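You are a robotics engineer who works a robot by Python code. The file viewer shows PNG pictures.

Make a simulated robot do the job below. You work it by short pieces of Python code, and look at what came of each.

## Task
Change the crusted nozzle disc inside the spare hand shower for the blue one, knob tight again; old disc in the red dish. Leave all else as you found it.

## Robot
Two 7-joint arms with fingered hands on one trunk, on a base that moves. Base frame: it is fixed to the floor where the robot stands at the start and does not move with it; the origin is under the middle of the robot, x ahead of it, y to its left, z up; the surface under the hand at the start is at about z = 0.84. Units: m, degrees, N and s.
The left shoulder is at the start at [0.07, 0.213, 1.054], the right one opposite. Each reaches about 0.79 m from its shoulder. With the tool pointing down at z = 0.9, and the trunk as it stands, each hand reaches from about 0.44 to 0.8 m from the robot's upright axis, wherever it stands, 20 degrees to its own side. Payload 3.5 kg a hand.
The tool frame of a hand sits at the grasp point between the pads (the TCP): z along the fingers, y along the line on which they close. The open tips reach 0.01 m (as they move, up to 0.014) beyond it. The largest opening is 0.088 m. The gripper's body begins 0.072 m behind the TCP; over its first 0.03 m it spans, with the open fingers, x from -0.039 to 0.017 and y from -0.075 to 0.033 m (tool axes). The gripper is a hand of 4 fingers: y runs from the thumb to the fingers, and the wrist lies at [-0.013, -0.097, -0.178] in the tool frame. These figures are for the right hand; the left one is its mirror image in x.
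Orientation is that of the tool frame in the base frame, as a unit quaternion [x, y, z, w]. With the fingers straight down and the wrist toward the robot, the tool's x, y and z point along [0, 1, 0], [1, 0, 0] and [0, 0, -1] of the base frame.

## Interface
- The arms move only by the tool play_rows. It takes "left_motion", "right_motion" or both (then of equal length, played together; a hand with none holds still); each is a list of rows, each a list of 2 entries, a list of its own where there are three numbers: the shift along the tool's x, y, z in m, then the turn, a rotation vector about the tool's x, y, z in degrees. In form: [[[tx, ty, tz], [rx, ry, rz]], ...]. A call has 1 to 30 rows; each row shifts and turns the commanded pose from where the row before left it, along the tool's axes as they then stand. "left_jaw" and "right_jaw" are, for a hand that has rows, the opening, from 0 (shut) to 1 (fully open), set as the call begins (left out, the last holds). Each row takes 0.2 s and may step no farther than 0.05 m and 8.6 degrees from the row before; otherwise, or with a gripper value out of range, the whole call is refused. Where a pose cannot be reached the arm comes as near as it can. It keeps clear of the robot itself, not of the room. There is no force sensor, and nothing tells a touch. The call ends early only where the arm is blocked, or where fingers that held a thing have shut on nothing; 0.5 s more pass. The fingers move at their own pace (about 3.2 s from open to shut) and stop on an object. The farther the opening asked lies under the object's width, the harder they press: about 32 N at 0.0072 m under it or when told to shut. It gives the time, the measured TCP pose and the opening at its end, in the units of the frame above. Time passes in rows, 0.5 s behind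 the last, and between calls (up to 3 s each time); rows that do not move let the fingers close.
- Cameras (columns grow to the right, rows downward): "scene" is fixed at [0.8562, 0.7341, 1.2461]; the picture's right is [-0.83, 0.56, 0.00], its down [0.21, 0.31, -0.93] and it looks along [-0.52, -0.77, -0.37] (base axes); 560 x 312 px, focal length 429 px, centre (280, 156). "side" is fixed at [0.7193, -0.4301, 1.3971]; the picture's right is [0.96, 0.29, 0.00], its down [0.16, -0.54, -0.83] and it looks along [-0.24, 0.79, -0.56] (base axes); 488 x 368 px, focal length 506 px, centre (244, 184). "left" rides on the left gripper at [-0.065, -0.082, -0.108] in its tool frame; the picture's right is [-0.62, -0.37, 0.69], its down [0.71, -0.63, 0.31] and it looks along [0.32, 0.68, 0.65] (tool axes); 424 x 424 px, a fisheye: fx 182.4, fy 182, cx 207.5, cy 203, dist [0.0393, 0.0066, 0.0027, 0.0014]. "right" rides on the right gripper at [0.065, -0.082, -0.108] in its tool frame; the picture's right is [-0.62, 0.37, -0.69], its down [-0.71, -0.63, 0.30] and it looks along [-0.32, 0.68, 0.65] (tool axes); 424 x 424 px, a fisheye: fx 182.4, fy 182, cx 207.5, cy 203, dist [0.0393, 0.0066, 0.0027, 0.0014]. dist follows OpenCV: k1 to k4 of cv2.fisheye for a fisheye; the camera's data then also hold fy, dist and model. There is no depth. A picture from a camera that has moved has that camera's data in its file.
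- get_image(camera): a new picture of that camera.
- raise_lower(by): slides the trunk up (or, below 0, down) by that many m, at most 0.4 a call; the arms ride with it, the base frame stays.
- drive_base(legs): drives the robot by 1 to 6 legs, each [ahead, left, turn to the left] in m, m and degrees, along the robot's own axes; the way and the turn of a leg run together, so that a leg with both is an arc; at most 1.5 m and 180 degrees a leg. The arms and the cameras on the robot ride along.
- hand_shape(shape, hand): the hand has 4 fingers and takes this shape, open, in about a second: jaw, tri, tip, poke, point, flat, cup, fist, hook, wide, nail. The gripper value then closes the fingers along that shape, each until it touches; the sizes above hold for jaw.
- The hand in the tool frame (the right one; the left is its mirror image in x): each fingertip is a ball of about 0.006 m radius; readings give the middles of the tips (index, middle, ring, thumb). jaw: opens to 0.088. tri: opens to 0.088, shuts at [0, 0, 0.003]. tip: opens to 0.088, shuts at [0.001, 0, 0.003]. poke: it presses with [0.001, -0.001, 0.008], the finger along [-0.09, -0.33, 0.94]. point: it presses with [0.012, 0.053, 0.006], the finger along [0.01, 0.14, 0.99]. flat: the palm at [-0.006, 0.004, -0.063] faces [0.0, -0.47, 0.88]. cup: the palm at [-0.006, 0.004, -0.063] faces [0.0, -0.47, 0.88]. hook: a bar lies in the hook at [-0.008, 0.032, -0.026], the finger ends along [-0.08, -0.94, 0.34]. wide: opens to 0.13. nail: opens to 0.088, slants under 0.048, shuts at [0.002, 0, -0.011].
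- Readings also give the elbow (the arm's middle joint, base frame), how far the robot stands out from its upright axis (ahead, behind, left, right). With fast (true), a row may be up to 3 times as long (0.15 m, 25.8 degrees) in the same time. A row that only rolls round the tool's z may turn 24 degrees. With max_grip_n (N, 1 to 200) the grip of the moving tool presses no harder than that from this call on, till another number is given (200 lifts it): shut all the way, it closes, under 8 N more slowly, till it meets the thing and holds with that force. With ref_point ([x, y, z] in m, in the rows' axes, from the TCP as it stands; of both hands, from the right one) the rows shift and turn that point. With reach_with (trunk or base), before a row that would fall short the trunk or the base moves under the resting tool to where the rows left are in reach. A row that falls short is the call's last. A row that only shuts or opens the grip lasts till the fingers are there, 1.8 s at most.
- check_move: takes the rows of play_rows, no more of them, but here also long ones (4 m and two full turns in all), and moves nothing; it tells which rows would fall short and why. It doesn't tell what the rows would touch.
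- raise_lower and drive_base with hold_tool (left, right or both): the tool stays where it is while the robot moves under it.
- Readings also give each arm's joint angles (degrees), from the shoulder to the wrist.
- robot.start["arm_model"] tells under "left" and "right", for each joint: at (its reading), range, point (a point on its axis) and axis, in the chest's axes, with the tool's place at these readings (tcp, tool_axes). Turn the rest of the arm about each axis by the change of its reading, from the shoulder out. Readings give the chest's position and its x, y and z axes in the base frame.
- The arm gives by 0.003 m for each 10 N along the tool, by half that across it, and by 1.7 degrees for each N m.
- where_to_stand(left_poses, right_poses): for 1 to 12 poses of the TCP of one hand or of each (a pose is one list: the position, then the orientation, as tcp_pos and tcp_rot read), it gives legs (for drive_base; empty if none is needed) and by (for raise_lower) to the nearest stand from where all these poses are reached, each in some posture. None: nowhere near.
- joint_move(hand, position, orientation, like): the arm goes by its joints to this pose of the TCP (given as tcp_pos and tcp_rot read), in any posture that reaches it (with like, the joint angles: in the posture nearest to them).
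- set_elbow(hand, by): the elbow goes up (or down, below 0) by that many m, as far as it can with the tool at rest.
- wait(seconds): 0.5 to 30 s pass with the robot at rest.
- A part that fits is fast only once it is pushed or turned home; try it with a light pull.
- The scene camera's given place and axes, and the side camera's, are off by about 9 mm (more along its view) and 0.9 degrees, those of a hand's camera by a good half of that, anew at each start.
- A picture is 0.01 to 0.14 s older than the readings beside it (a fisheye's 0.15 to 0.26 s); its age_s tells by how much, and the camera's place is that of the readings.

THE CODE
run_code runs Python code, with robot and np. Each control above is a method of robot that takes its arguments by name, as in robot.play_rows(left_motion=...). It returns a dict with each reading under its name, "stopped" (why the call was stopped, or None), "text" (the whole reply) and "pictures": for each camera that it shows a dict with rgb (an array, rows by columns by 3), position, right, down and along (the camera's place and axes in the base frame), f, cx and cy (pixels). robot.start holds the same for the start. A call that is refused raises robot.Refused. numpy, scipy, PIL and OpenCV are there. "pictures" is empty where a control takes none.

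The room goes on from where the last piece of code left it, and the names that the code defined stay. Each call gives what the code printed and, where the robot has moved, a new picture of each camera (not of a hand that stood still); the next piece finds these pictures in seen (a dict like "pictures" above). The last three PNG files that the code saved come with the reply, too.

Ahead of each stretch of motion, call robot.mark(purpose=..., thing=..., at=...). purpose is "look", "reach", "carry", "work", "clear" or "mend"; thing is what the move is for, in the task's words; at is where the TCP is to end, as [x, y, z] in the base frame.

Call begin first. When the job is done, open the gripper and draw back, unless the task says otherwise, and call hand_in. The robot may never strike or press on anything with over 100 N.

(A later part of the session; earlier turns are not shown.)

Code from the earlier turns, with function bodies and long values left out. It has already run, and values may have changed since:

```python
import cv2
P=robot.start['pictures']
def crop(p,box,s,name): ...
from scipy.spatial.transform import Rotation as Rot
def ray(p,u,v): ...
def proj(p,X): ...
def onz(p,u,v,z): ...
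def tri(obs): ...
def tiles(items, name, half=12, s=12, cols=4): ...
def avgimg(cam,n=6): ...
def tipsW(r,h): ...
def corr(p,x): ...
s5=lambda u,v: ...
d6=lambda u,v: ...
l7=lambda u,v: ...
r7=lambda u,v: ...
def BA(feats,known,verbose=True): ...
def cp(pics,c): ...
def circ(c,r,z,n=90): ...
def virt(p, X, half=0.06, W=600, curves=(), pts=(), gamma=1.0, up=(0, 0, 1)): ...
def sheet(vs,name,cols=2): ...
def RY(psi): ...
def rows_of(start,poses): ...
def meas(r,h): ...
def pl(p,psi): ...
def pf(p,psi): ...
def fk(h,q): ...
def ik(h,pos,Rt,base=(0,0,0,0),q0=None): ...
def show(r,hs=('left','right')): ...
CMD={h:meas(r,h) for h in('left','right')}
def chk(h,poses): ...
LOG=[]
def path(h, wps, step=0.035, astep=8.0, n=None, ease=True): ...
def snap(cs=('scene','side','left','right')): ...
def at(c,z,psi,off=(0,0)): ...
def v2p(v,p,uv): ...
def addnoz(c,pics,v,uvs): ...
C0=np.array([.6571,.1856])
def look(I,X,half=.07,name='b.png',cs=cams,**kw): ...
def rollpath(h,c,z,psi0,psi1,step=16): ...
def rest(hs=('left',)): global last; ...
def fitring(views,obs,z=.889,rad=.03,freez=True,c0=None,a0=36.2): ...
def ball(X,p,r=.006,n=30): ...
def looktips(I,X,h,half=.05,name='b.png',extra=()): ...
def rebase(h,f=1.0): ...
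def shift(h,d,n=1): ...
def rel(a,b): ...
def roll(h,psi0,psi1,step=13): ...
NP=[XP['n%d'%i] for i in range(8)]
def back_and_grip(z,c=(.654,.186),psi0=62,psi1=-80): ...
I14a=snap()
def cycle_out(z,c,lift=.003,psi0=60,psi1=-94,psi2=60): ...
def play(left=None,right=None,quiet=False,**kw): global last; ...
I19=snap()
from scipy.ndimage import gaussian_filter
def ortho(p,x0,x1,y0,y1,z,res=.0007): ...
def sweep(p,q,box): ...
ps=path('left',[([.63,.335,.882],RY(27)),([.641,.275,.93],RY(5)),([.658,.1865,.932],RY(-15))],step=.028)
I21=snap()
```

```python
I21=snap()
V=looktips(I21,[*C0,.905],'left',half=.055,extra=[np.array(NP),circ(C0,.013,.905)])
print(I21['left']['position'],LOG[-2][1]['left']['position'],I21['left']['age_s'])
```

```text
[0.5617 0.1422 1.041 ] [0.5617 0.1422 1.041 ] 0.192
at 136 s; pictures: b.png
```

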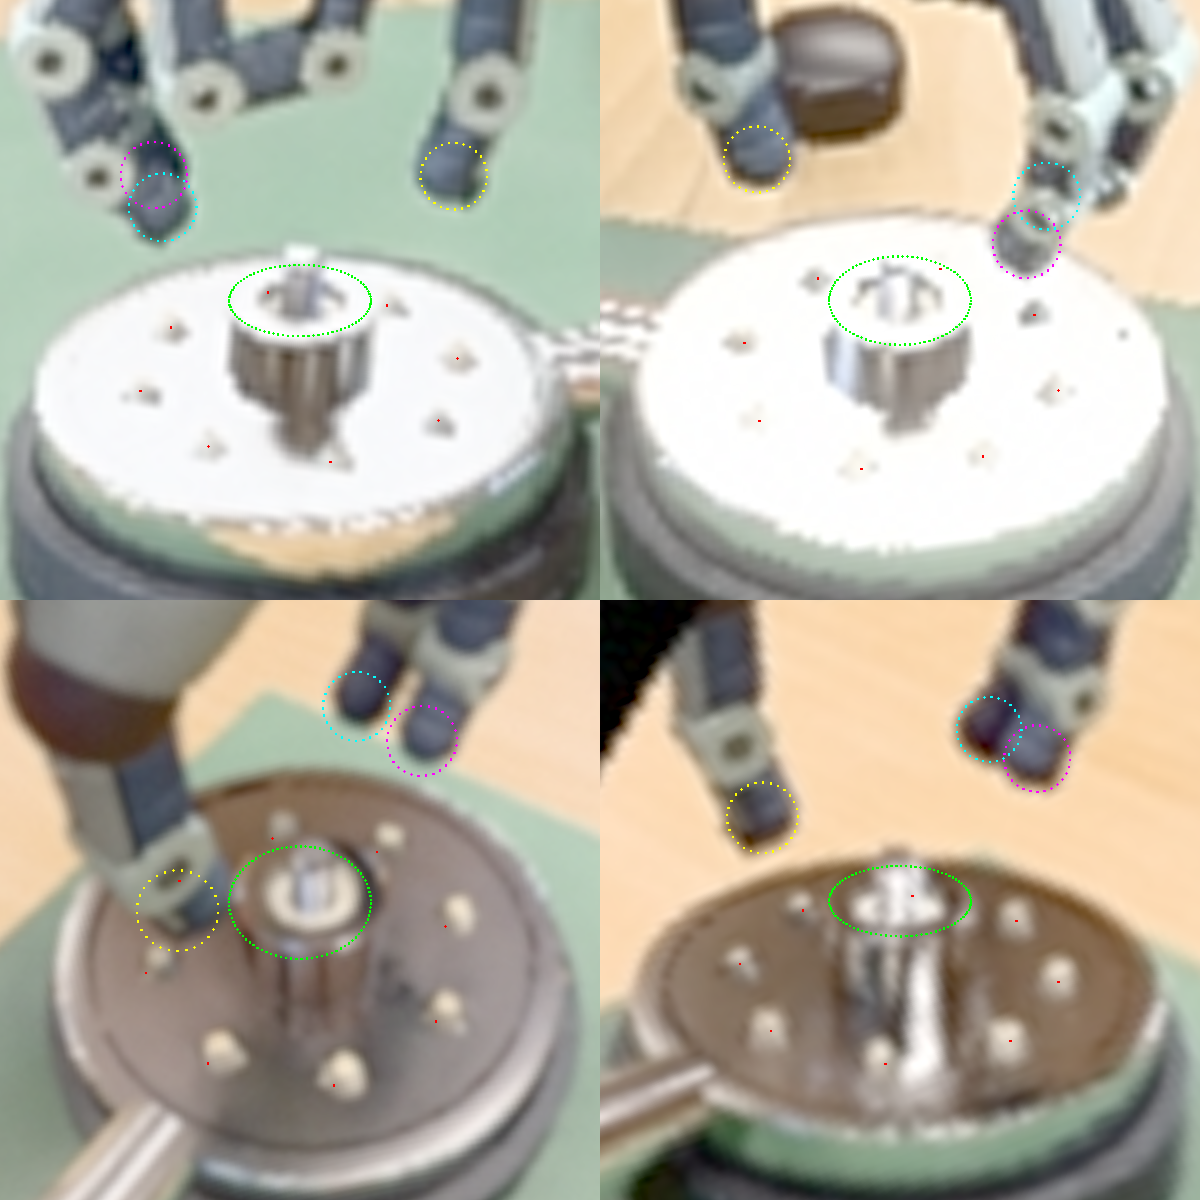

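```python
HE={}
for h in('left','right'):
    ts=[];Rs=[]
    for r_,d in LOG:
        p,R=meas(r_,h); c=d[h]
        ts.append(R.inv().apply(c['position']-p)); Rs.append(R.inv()*Rot.from_matrix(np.array([c['right'],c['down'],c['along']]).T))
    ts=np.array(ts); Rm=Rot.concatenate(Rs).mean()
    print(h,ts.mean(0),ts.std(0),np.array([(Rm.inv()*R).as_rotvec(degrees=True) for R in Rs]).std(0), ts[-1],(Rm.inv()*Rs[-1]).as_rotvec(degrees=True), ts[0],(Rm.inv()*Rs[0]).as_rotvec(degrees=True))
    HE[h]=(ts.mean(0),Rm)
```

```text
left [-0.0653 -0.0823 -0.1072] [0.001  0.0014 0.0009] [0.0681 0.0671 0.078 ] [-0.0659 -0.0815 -0.1091] [ 0.0569  0.0457 -0.0636] [-0.0664 -0.0836 -0.1065] [-0.1485  0.0167  0.0499]
right [ 0.0665 -0.0824 -0.1071] [0.0006 0.0007 0.0008] [0.0472 0.0622 0.0421] [ 0.0663 -0.0825 -0.1076] [-0.003   0.0507 -0.0196] [ 0.0665 -0.0822 -0.1064] [ 0.069   0.0664 -0.0167]
at 136 s; pictures: none, as the robot has not moved
```

```python
robot.mark(purpose='reach',thing='face plate',at=[.657,.186,.901])
r=play(left=path('left',[([.658,.1865,.9006],RY(-15))],n=4))
r=play(left=[CMD['left']],left_jaw=0.0,max_grip_n=14)
I22=snap()
V=looktips(I22,[*C0,.90],'left',half=.055,extra=[np.array(NP),circ(C0,.013,.905)])
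```

```text
t 137.3 stopped None base [0.0431, 0.0518, 0.0] chest [0.0454, 0.0534, 1.1313]
left [0.6585 0.1862 0.9013] psi/tilt [-14.5   0.3   0.2] gap 0.0396 q [127.7, 4.0, 12.9, 90.1, 4.5, -2.0, -15.5] 
   tips [[-0.0063, 0.0262, 0.0028], [0.0074, 0.0254, 0.0021], [0.0214, -0.0058, -0.0466], [0.0002, -0.0276, 0.0024]]
   err mm [ 0.5 -0.3  0.7] deg [0.3 0.2 0.5]
t 139.0 stopped None base [0.0431, 0.0518, 0.0] chest [0.0454, 0.0534, 1.1313]
left [0.6587 0.1864 0.9018] psi/tilt [-14.5   0.1   0.2] gap 0.0192 q [127.8, 4.0, 12.9, 90.1, 4.5, -2.0, -15.5] 
   tips [[-0.0073, 0.0143, 0.0029], [0.0066, 0.0138, 0.0022], [0.0213, -0.0054, -0.0495], [0.0005, -0.0181, 0.0017]]
   err mm [ 0.7 -0.1  1.2] deg [0.3 0.  0.5]
at 139 s; pictures: scene, left, side, b.png
```

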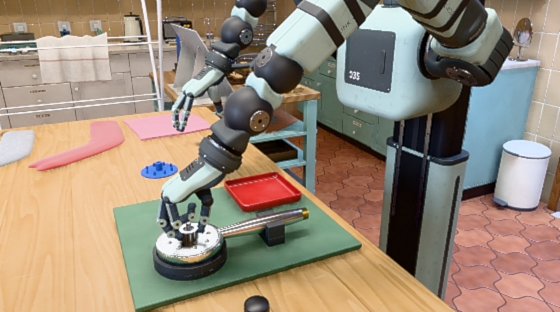

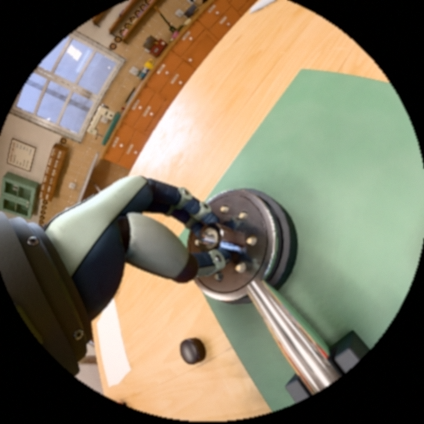

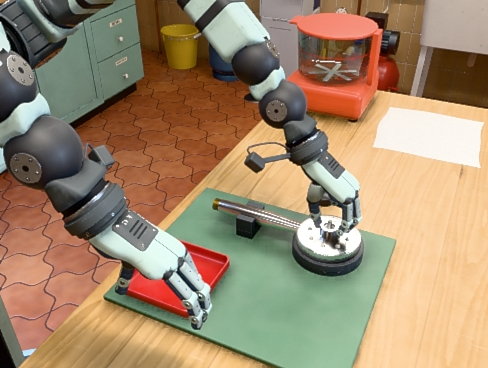

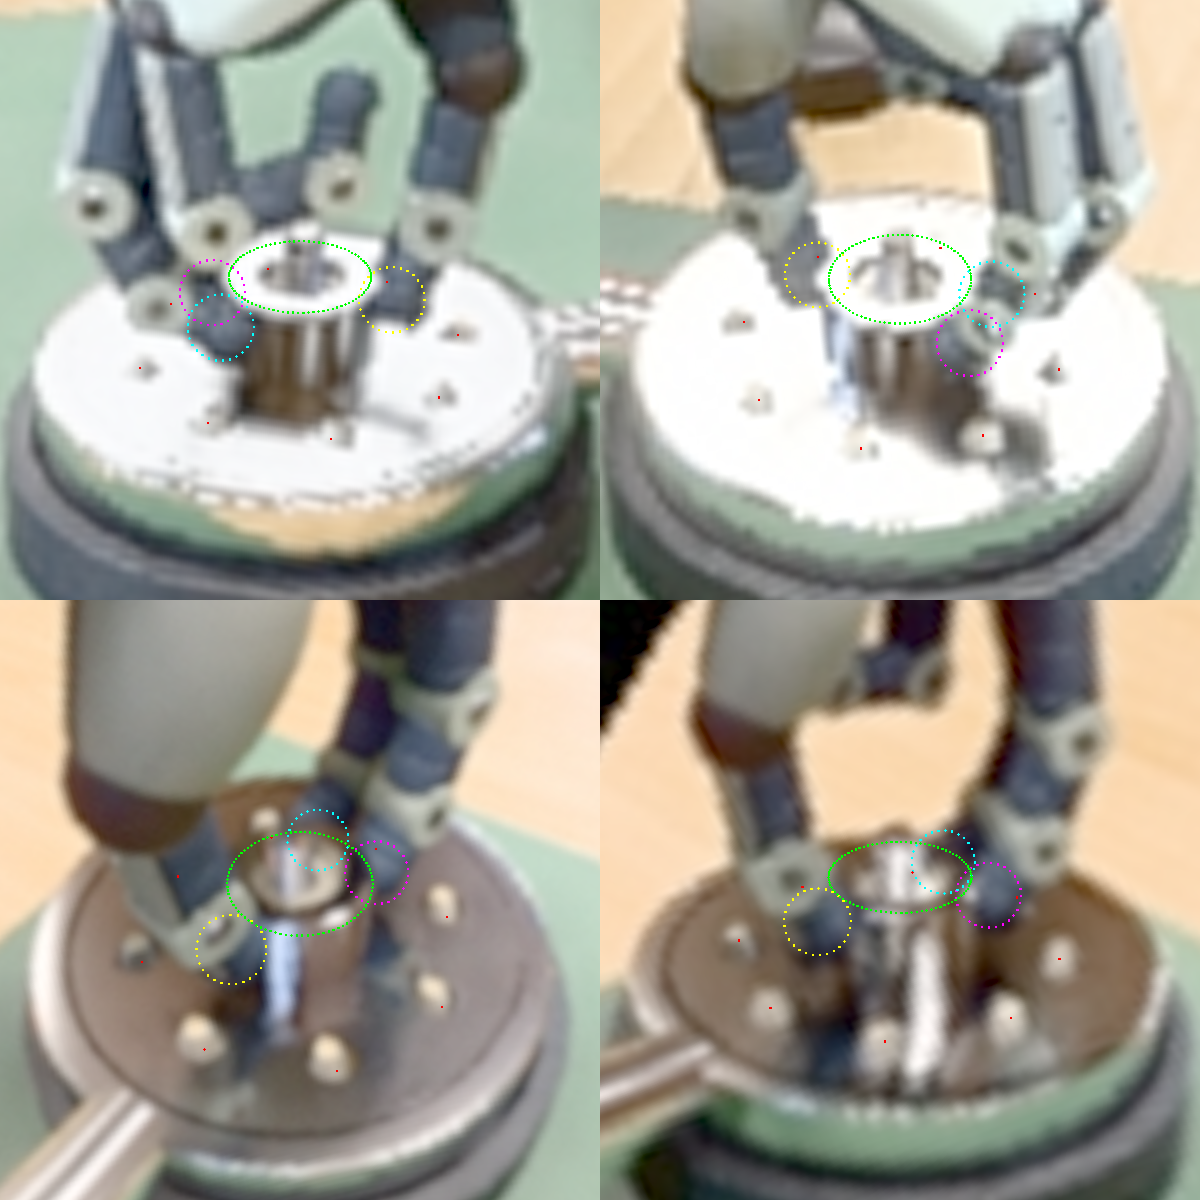

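```python
PLATE_CMD=CMD['left']
robot.mark(purpose='carry',thing='face plate',at=[.657,.186,.945])
r=play(left=shift('left',[-.0005,0,.012],4))
I23=snap()
V=look(I23,[*C0,.90],half=.055,pts=NP)
```

```text
t 140.2 stopped None base [0.0431, 0.0518, 0.0] chest [0.0454, 0.0534, 1.1313]
left [0.6578 0.1856 0.9155] psi/tilt [-14.5   0.1   0.2] gap 0.0186 q [129.6, 4.0, 13.0, 90.7, 4.8, -3.2, -15.3] 
   tips [[-0.0073, 0.0143, 0.0029], [0.0081, 0.0133, 0.0034], [0.0209, -0.0036, -0.0551], [0.0005, -0.0181, 0.0017]]
   err mm [ 0.3 -0.9  2.9] deg [0.3 0.  0.5]
at 140 s; pictures: scene, left, side, b.png
```

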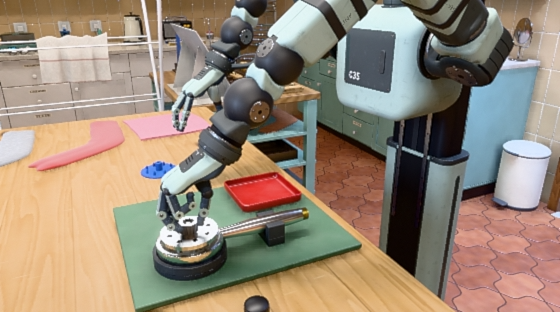

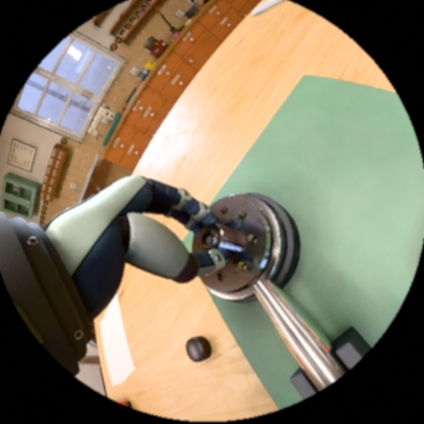

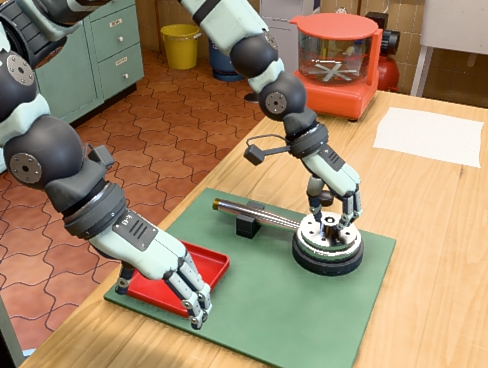

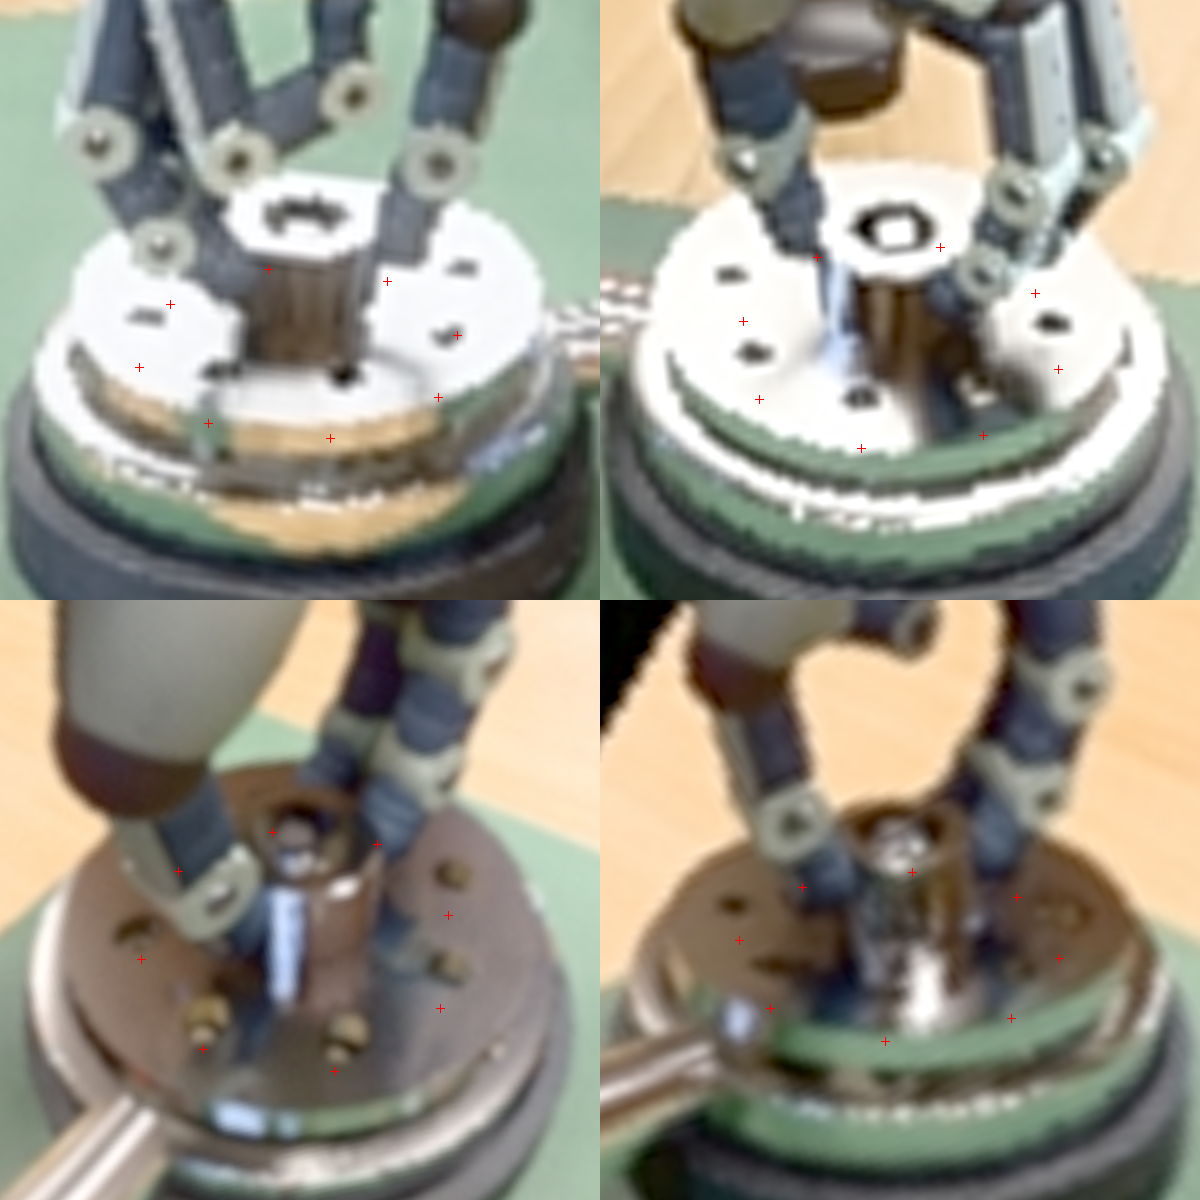

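```python
robot.mark(purpose='carry',thing='face plate',at=[.60,.36,.95])
ps=path('left',[([.6575,.1865,.938],RY(-15)),([.655,.197,.955],RY(-15)),([.60,.36,.955],RY(-15))],step=.02)
print(np.array([p for p,_ in ps]))
r=play(left=ps)
I24=snap()
V=look(I24,[*C0,.89],half=.06,pts=NP)
print(np.mean([meas(r_,'right')[0] for r_,_ in LOG],0),CMD['right'][0])
```

```text
[[0.6575 0.1865 0.923 ]
 [0.6573 0.1873 0.9424]
 [0.6544 0.1995 0.955 ]
 [0.6507 0.2127 0.955 ]
 [0.6464 0.2272 0.955 ]
 [0.6414 0.2432 0.955 ]
 [0.6356 0.2606 0.955 ]
 [0.6291 0.2796 0.955 ]
 [0.6218 0.3003 0.955 ]
 [0.6137 0.3228 0.955 ]
 [0.6048 0.3471 0.955 ]
 [0.6    0.36   0.955 ]]
t 143.1 stopped None base [0.0431, 0.0518, 0.0] chest [0.0448, 0.0533, 1.1316]
left [0.5998 0.3583 0.9566] psi/tilt [-14.5   0.1   0.1] gap 0.0186 q [145.2, 24.2, -5.4, 102.2, -5.3, -8.6, -35.8] 
   tips [[-0.0073, 0.0143, 0.0029], [0.0081, 0.0133, 0.0034], [0.0209, -0.0036, -0.0551], [0.0005, -0.0181, 0.0017]]
   err mm [-0.2 -1.7  1.6] deg [0.1 0.1 0.5]
[ 0.5075 -0.084   0.9758] [ 0.5085 -0.0831  0.9753]
at 143 s; pictures: scene, left, side, b.png
```

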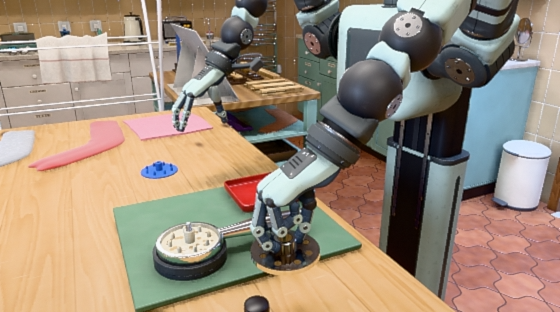

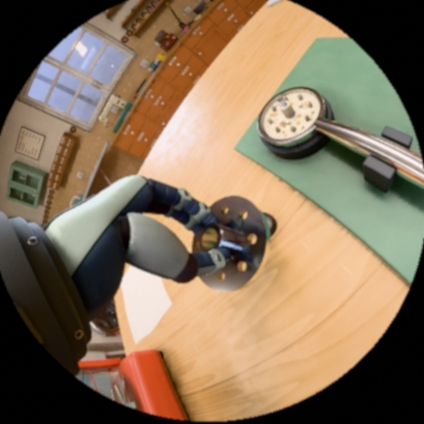

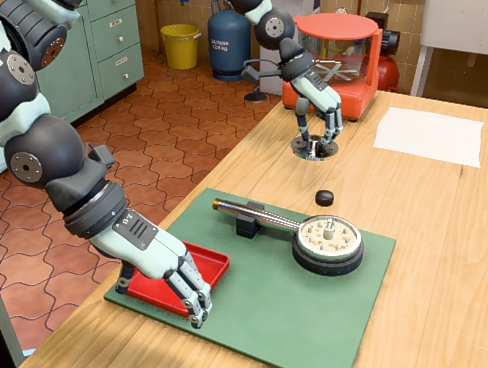

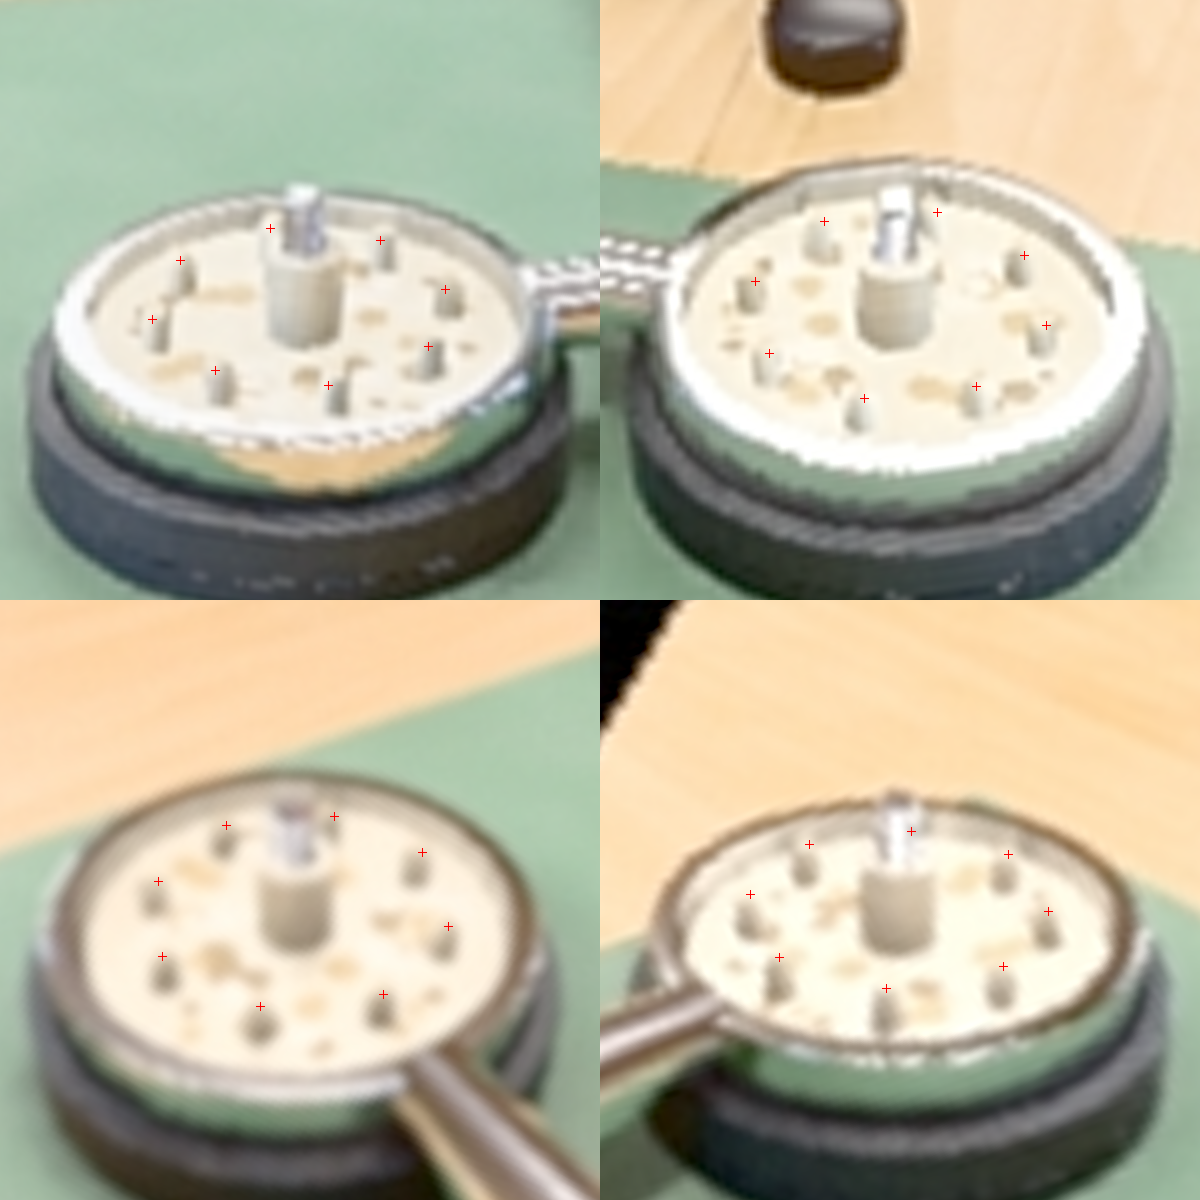

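```python
CMD['right']=(np.array([.5075,-.0838,.9758]),Rot.concatenate([meas(r_,'right')[1] for r_,_ in LOG]).mean())
C1=np.array([.6565,.1858])
robot.mark(purpose='reach',thing='crusted nozzle disc',at=[.6565,.1858,.897])
robot.hand_shape(shape='tri',hand='right')
ps=path('right',[([.625,.13,.962],RY(27)),([*C1,.934],RY(33))],step=.028)
print(len(ps),chk('right',ps))
r=play(right=ps,right_jaw=.33)
I25=snap()
V=looktips(I25,[*C1,.905],'right',half=.055,extra=[circ(C1,.0078,.900),circ(C1,.004,.915,20)])
```

```text
13 every row is in reach
t 147.7 stopped None base [0.0431, 0.0518, 0.0] chest [0.0459, 0.0544, 1.132]
right [0.6556 0.1865 0.934 ] psi/tilt [33.   0.1 -0.1] gap 0.0294 q [117.3, -20.9, 32.0, 57.2, 16.3, -20.3, -17.9] 
   tips [[0.0063, 0.0202, 0.0023], [-0.0072, 0.0199, 0.0032], [-0.0205, -0.0052, -0.0458], [-0.0005, -0.0219, 0.0032]]
   err mm [-0.9  0.7  0. ] deg [-0.1  0.1  0. ]
at 148 s; pictures: scene, right, side, b.png
```

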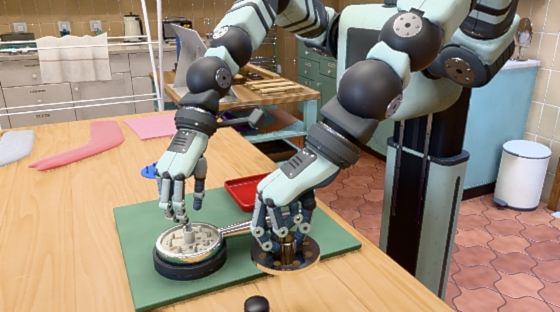

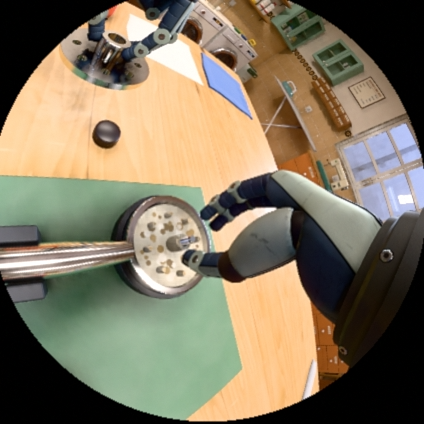

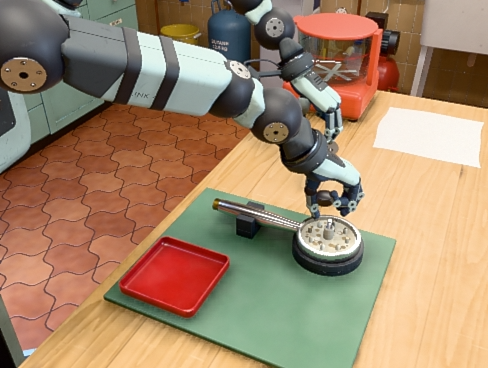

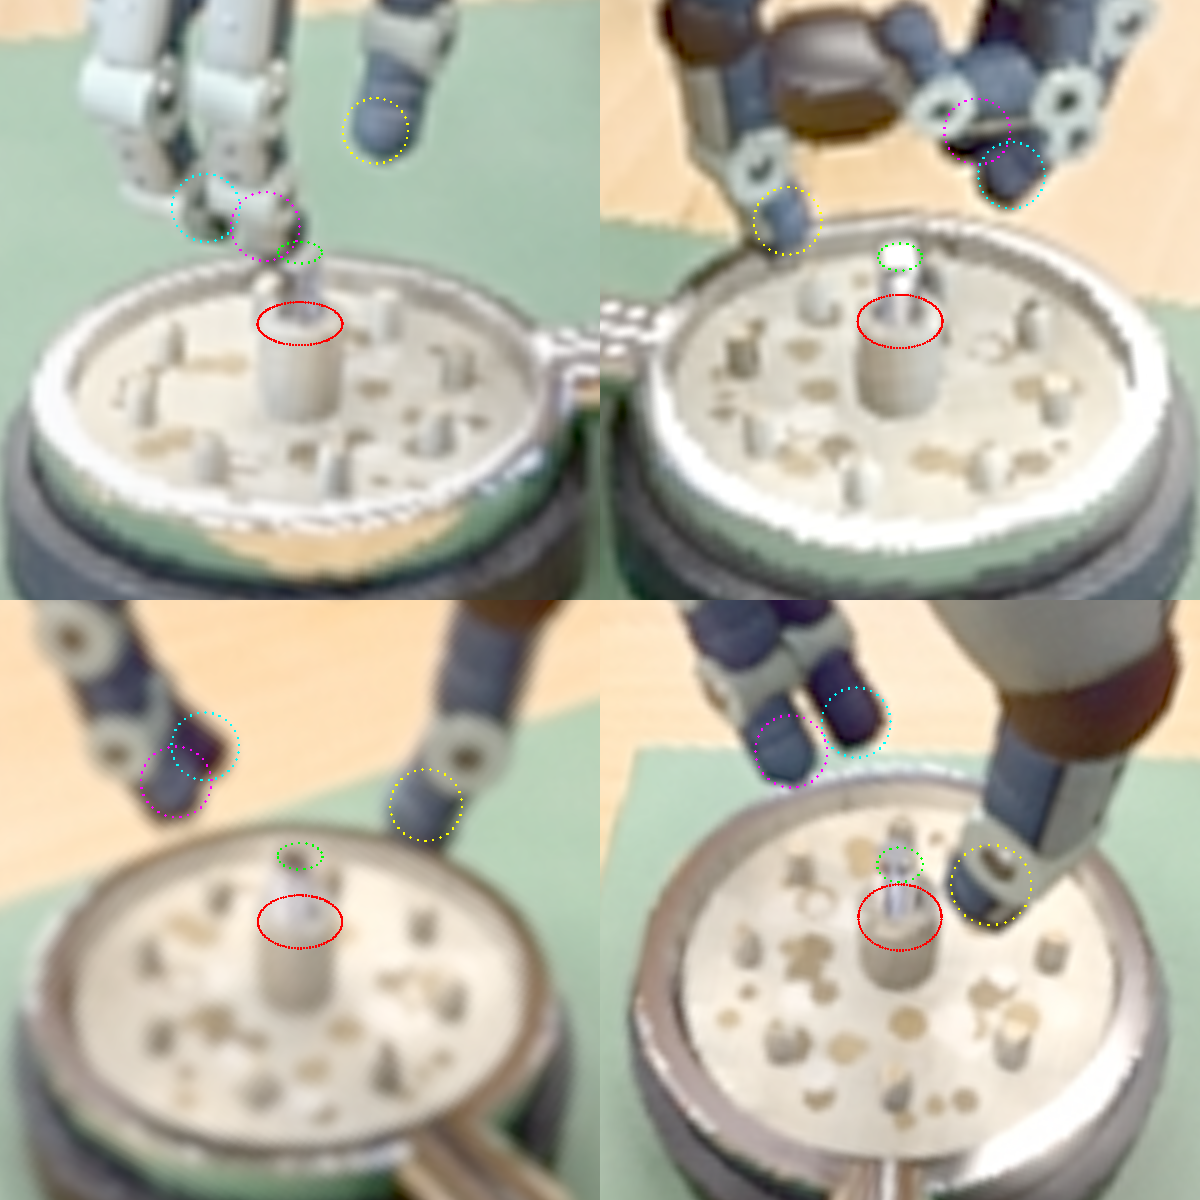

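```python
r=play(right=path('right',[([C1[0]+.0015,C1[1]+.0004,.8962],RY(33))],n=4))
r=play(right=[CMD['right']],right_jaw=0.0,max_grip_n=10)
I26=snap()
V=looktips(I26,[*C1,.895],'right',half=.055)
```

```text
t 149.0 stopped None base [0.0431, 0.0518, 0.0] chest [0.0459, 0.0544, 1.1325]
right [0.6572 0.1853 0.8968] psi/tilt [33.   0.1 -0.1] gap 0.0294 q [111.0, -20.8, 33.1, 54.3, 18.5, -17.0, -21.9] 
   tips [[0.0063, 0.0202, 0.0023], [-0.0072, 0.0199, 0.0032], [-0.0205, -0.0052, -0.0458], [-0.0005, -0.0219, 0.0032]]
   err mm [-0.8 -0.9  0.6] deg [-0.1  0.1  0. ]
t 150.7 stopped None base [0.0431, 0.0518, 0.0] chest [0.0459, 0.0544, 1.1325]
right [0.6576 0.185  0.8968] psi/tilt [33.  0.  0.] gap 0.0074 q [111.0, -20.7, 33.0, 54.3, 18.4, -17.0, -21.9] 
   tips [[0.0062, 0.0112, 0.0025], [-0.006, 0.0104, 0.0033], [-0.0215, -0.0057, -0.0501], [0.0005, -0.0105, 0.0026]]
   err mm [-0.4 -1.2  0.6] deg [0. 0. 0.]
at 151 s; pictures: scene, right, side, b.png
```

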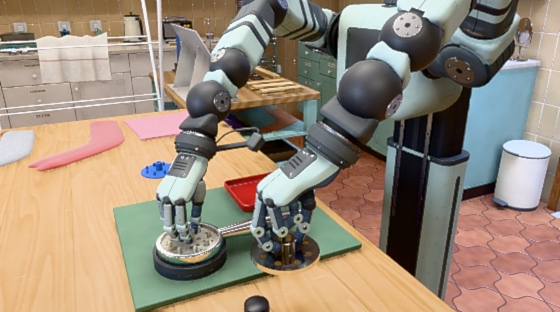

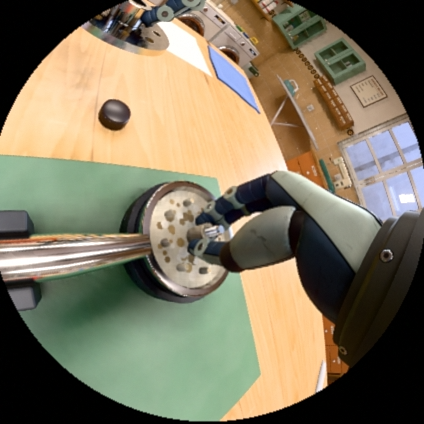

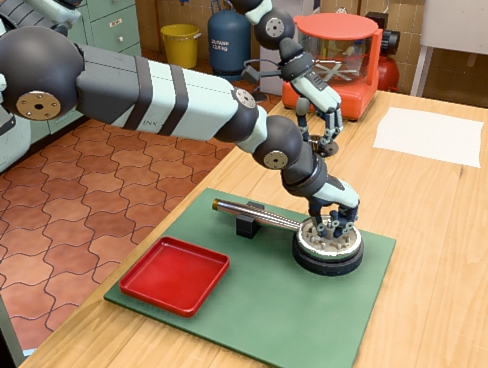

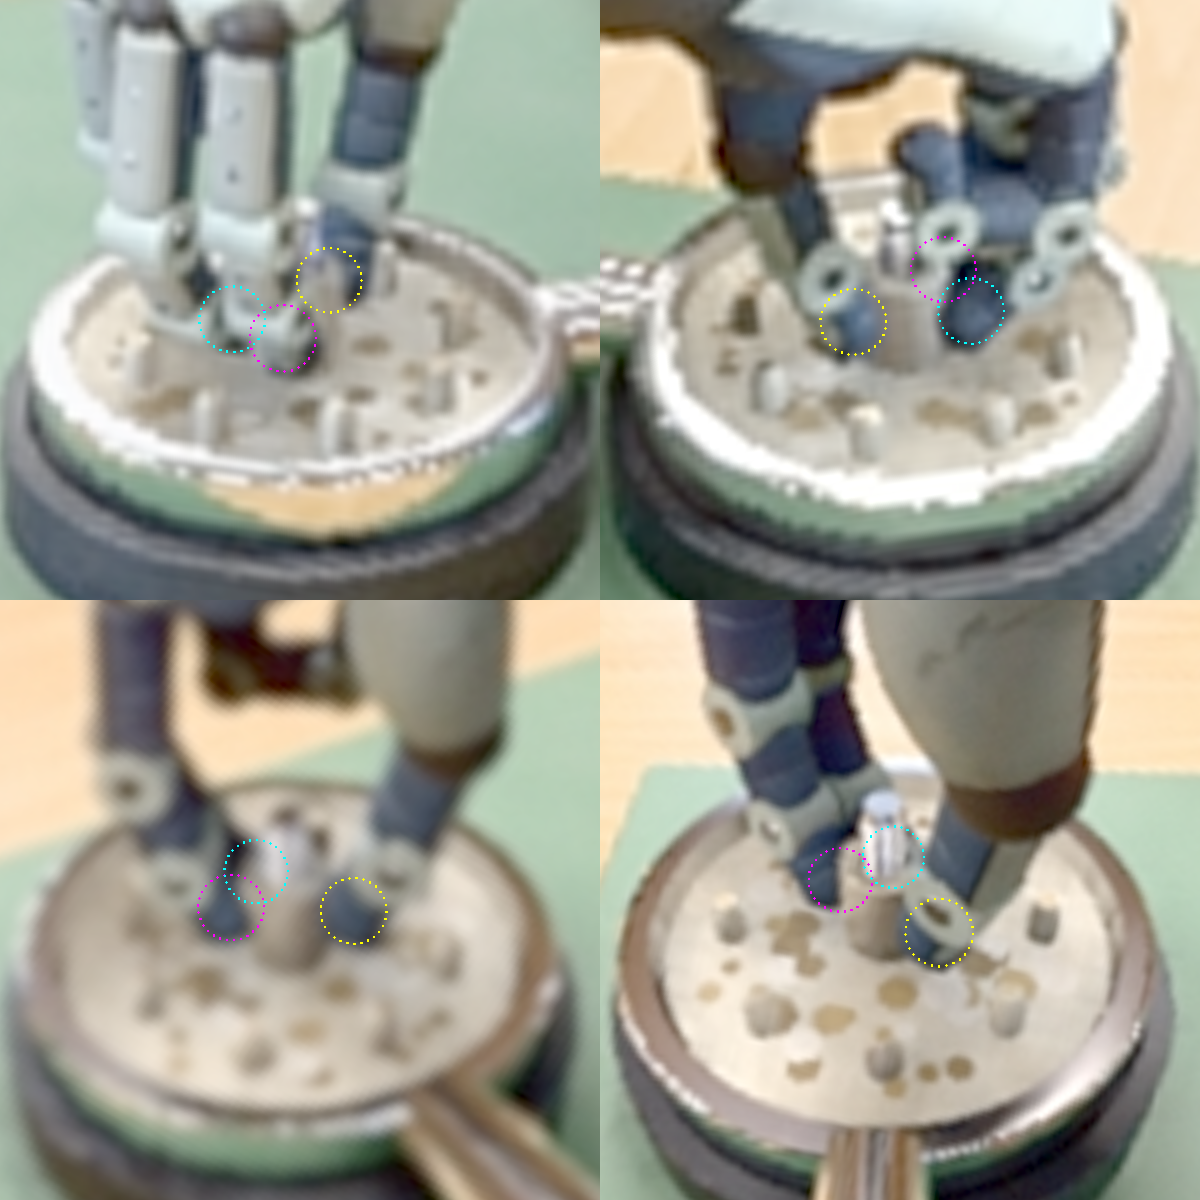

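```python
DISC_CMD=CMD['right']
robot.mark(purpose='carry',thing='crusted nozzle disc',at=[.657,.186,.945])
r=play(right=shift('right',[0,0,.015],4))
I27=snap()
V=look(I27,[*C1,.895],half=.06)
```

```text
t 152.0 stopped None base [0.0431, 0.0518, 0.0] chest [0.0459, 0.0544, 1.1325]
right [0.6577 0.1857 0.9111] psi/tilt [32.9  0.   0. ] gap 0.0073 q [113.1, -20.3, 33.7, 55.1, 18.7, -18.2, -21.5] 
   tips [[0.0078, 0.0101, 0.0035], [-0.0076, 0.0087, 0.0043], [-0.0207, -0.0039, -0.0548], [0.0002, -0.0115, 0.0019]]
   err mm [-0.3 -0.5 -0.1] deg [ 0.   0.  -0.1]
at 152 s; pictures: scene, right, side, b.png
```

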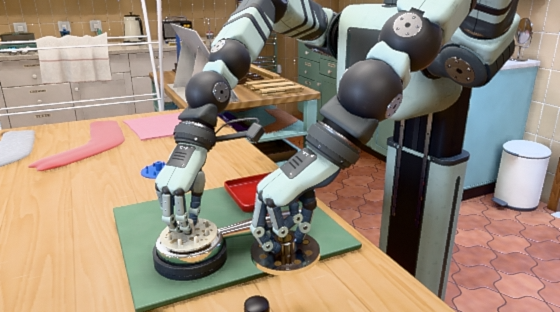

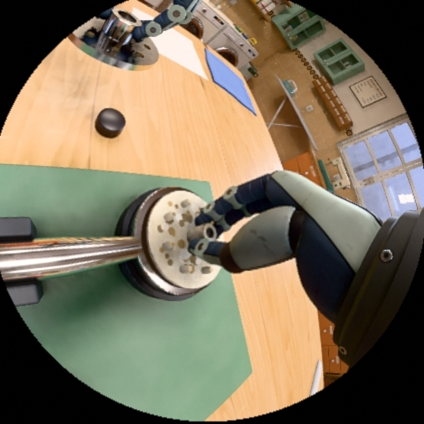

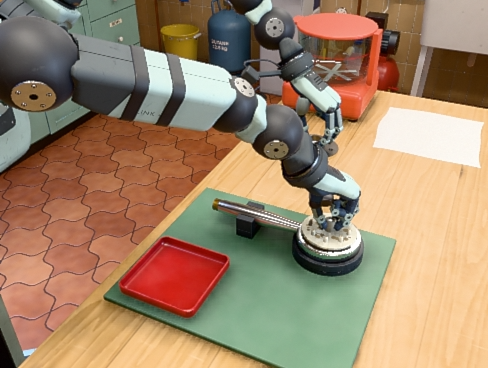

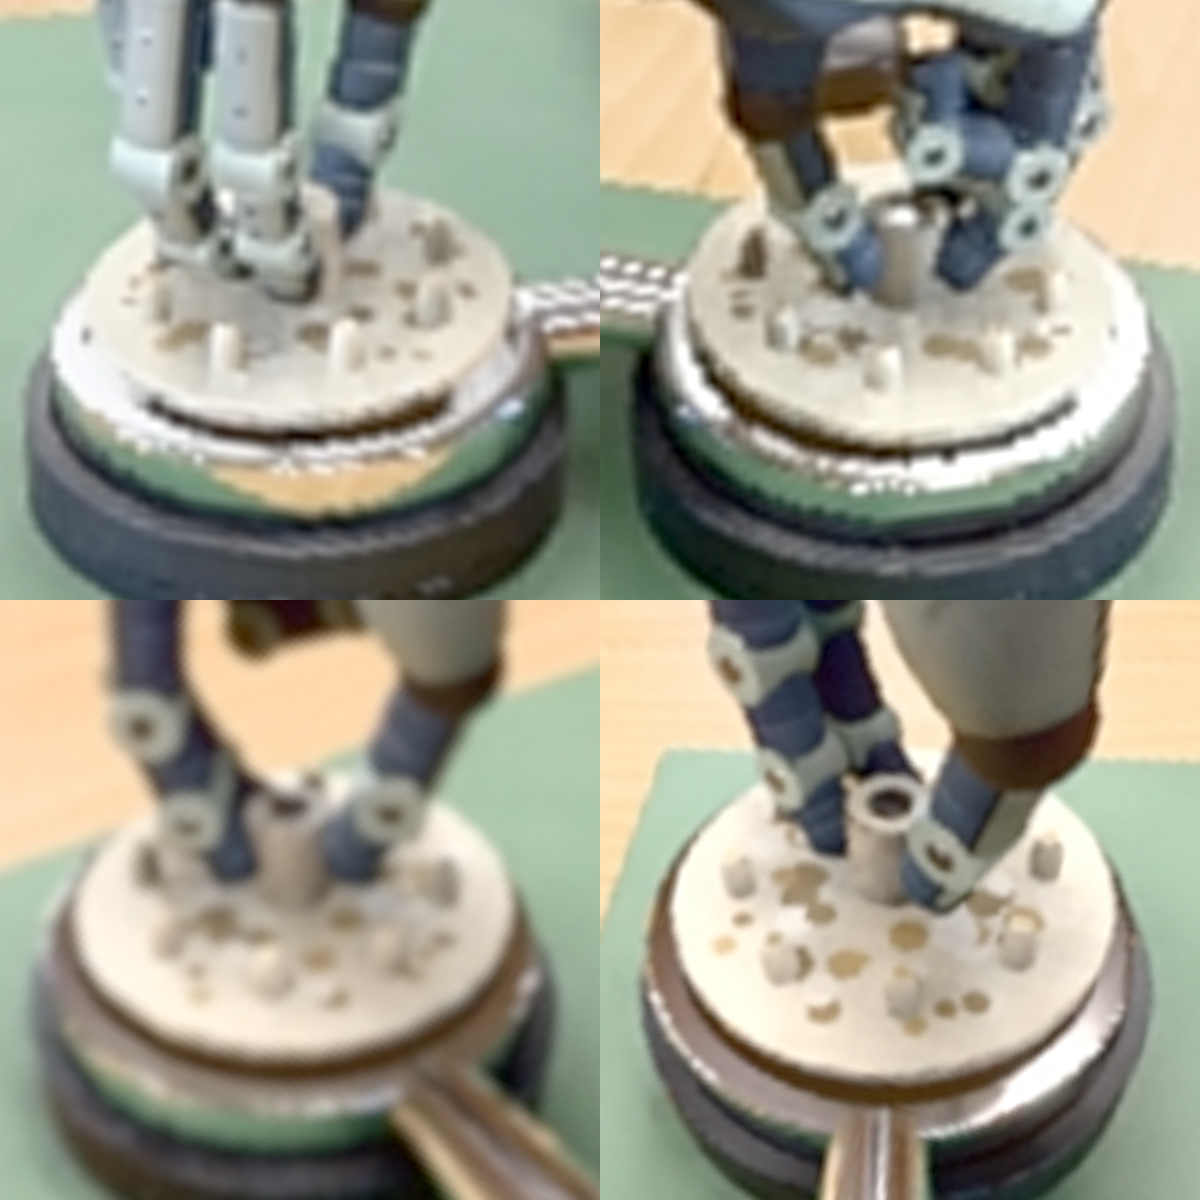

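```python
Sc=cp(P,'scene'); Dc=cp(I27,'side')
cs=[tri([(Sc,*s5(*a)),(Dc,*b_)]) for a,b_ in [((522,160),(191,311)),((790,111),(119,283)),((908,215),(165,237)),((620,283),(230,257))]]
print(cs); DC=np.mean([c[0] for c in cs],0); print(DC)
robot.mark(purpose='carry',thing='crusted nozzle disc to the red dish',at=[float(DC[0]),float(DC[1]),.871])
p0=CMD['right'][0]
ps=path('right',[([p0[0],p0[1],.936],RY(33)),([p0[0]-.008,p0[1]-.008,.95],RY(33)),([.56,.10,.945],RY(32)),([DC[0]+.01,DC[1]+.003,.91],RY(30)),([DC[0],DC[1],.879],RY(30))],step=.022)
print(np.array([p for p,_ in ps])); print(chk('right',ps))
r=play(right=ps)
I28=snap()
V=look(I28,[DC[0],DC[1],.86],half=.09)
V=look(I28,[*C1,.89],half=.06,name='a.png')
```

```text
[(array([ 0.5022, -0.0044,  0.8689]), [0.0, 0.0]), (array([0.3822, 0.0149, 0.8683]), [0.0001, 0.0001]), (array([0.4027, 0.1277, 0.869 ]), [0.001, 0.001]), (array([0.5201, 0.1116, 0.869 ]), [0.0011, 0.0011])]
[0.4518 0.0625 0.8688]
[[0.658  0.1862 0.9229]
 [0.6558 0.1839 0.9438]
 [0.6435 0.1718 0.9499]
 [0.6292 0.1574 0.9495]
 [0.613  0.1413 0.9488]
 [0.5954 0.1252 0.9478]
 [0.5772 0.1107 0.9465]
 [0.5591 0.0995 0.9449]
 [0.5389 0.0906 0.942 ]
 [0.5162 0.0823 0.9368]
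 [0.4939 0.0751 0.9296]
 [0.4748 0.0693 0.9206]
 [0.4618 0.0655 0.91  ]
 [0.4542 0.0631 0.891 ]
 [0.4518 0.0625 0.879 ]]
every row is in reach
t 155.4 stopped None base [0.0431, 0.0518, 0.0] chest [0.0454, 0.054, 1.132]
right [0.4505 0.0626 0.8787] psi/tilt [30.   0.  -0.2] gap 0.0074 q [134.0, -4.0, 39.2, 127.2, 23.1, 25.8, -3.8] 
   tips [[0.0078, 0.0101, 0.0035], [-0.0076, 0.0087, 0.0043], [-0.0207, -0.0039, -0.0548], [0.0002, -0.0115, 0.0019]]
   err mm [-1.3  0.1 -0.3] deg [-0.2 -0.  -0. ]
at 155 s; pictures: scene, right, side, b.png, a.png
```

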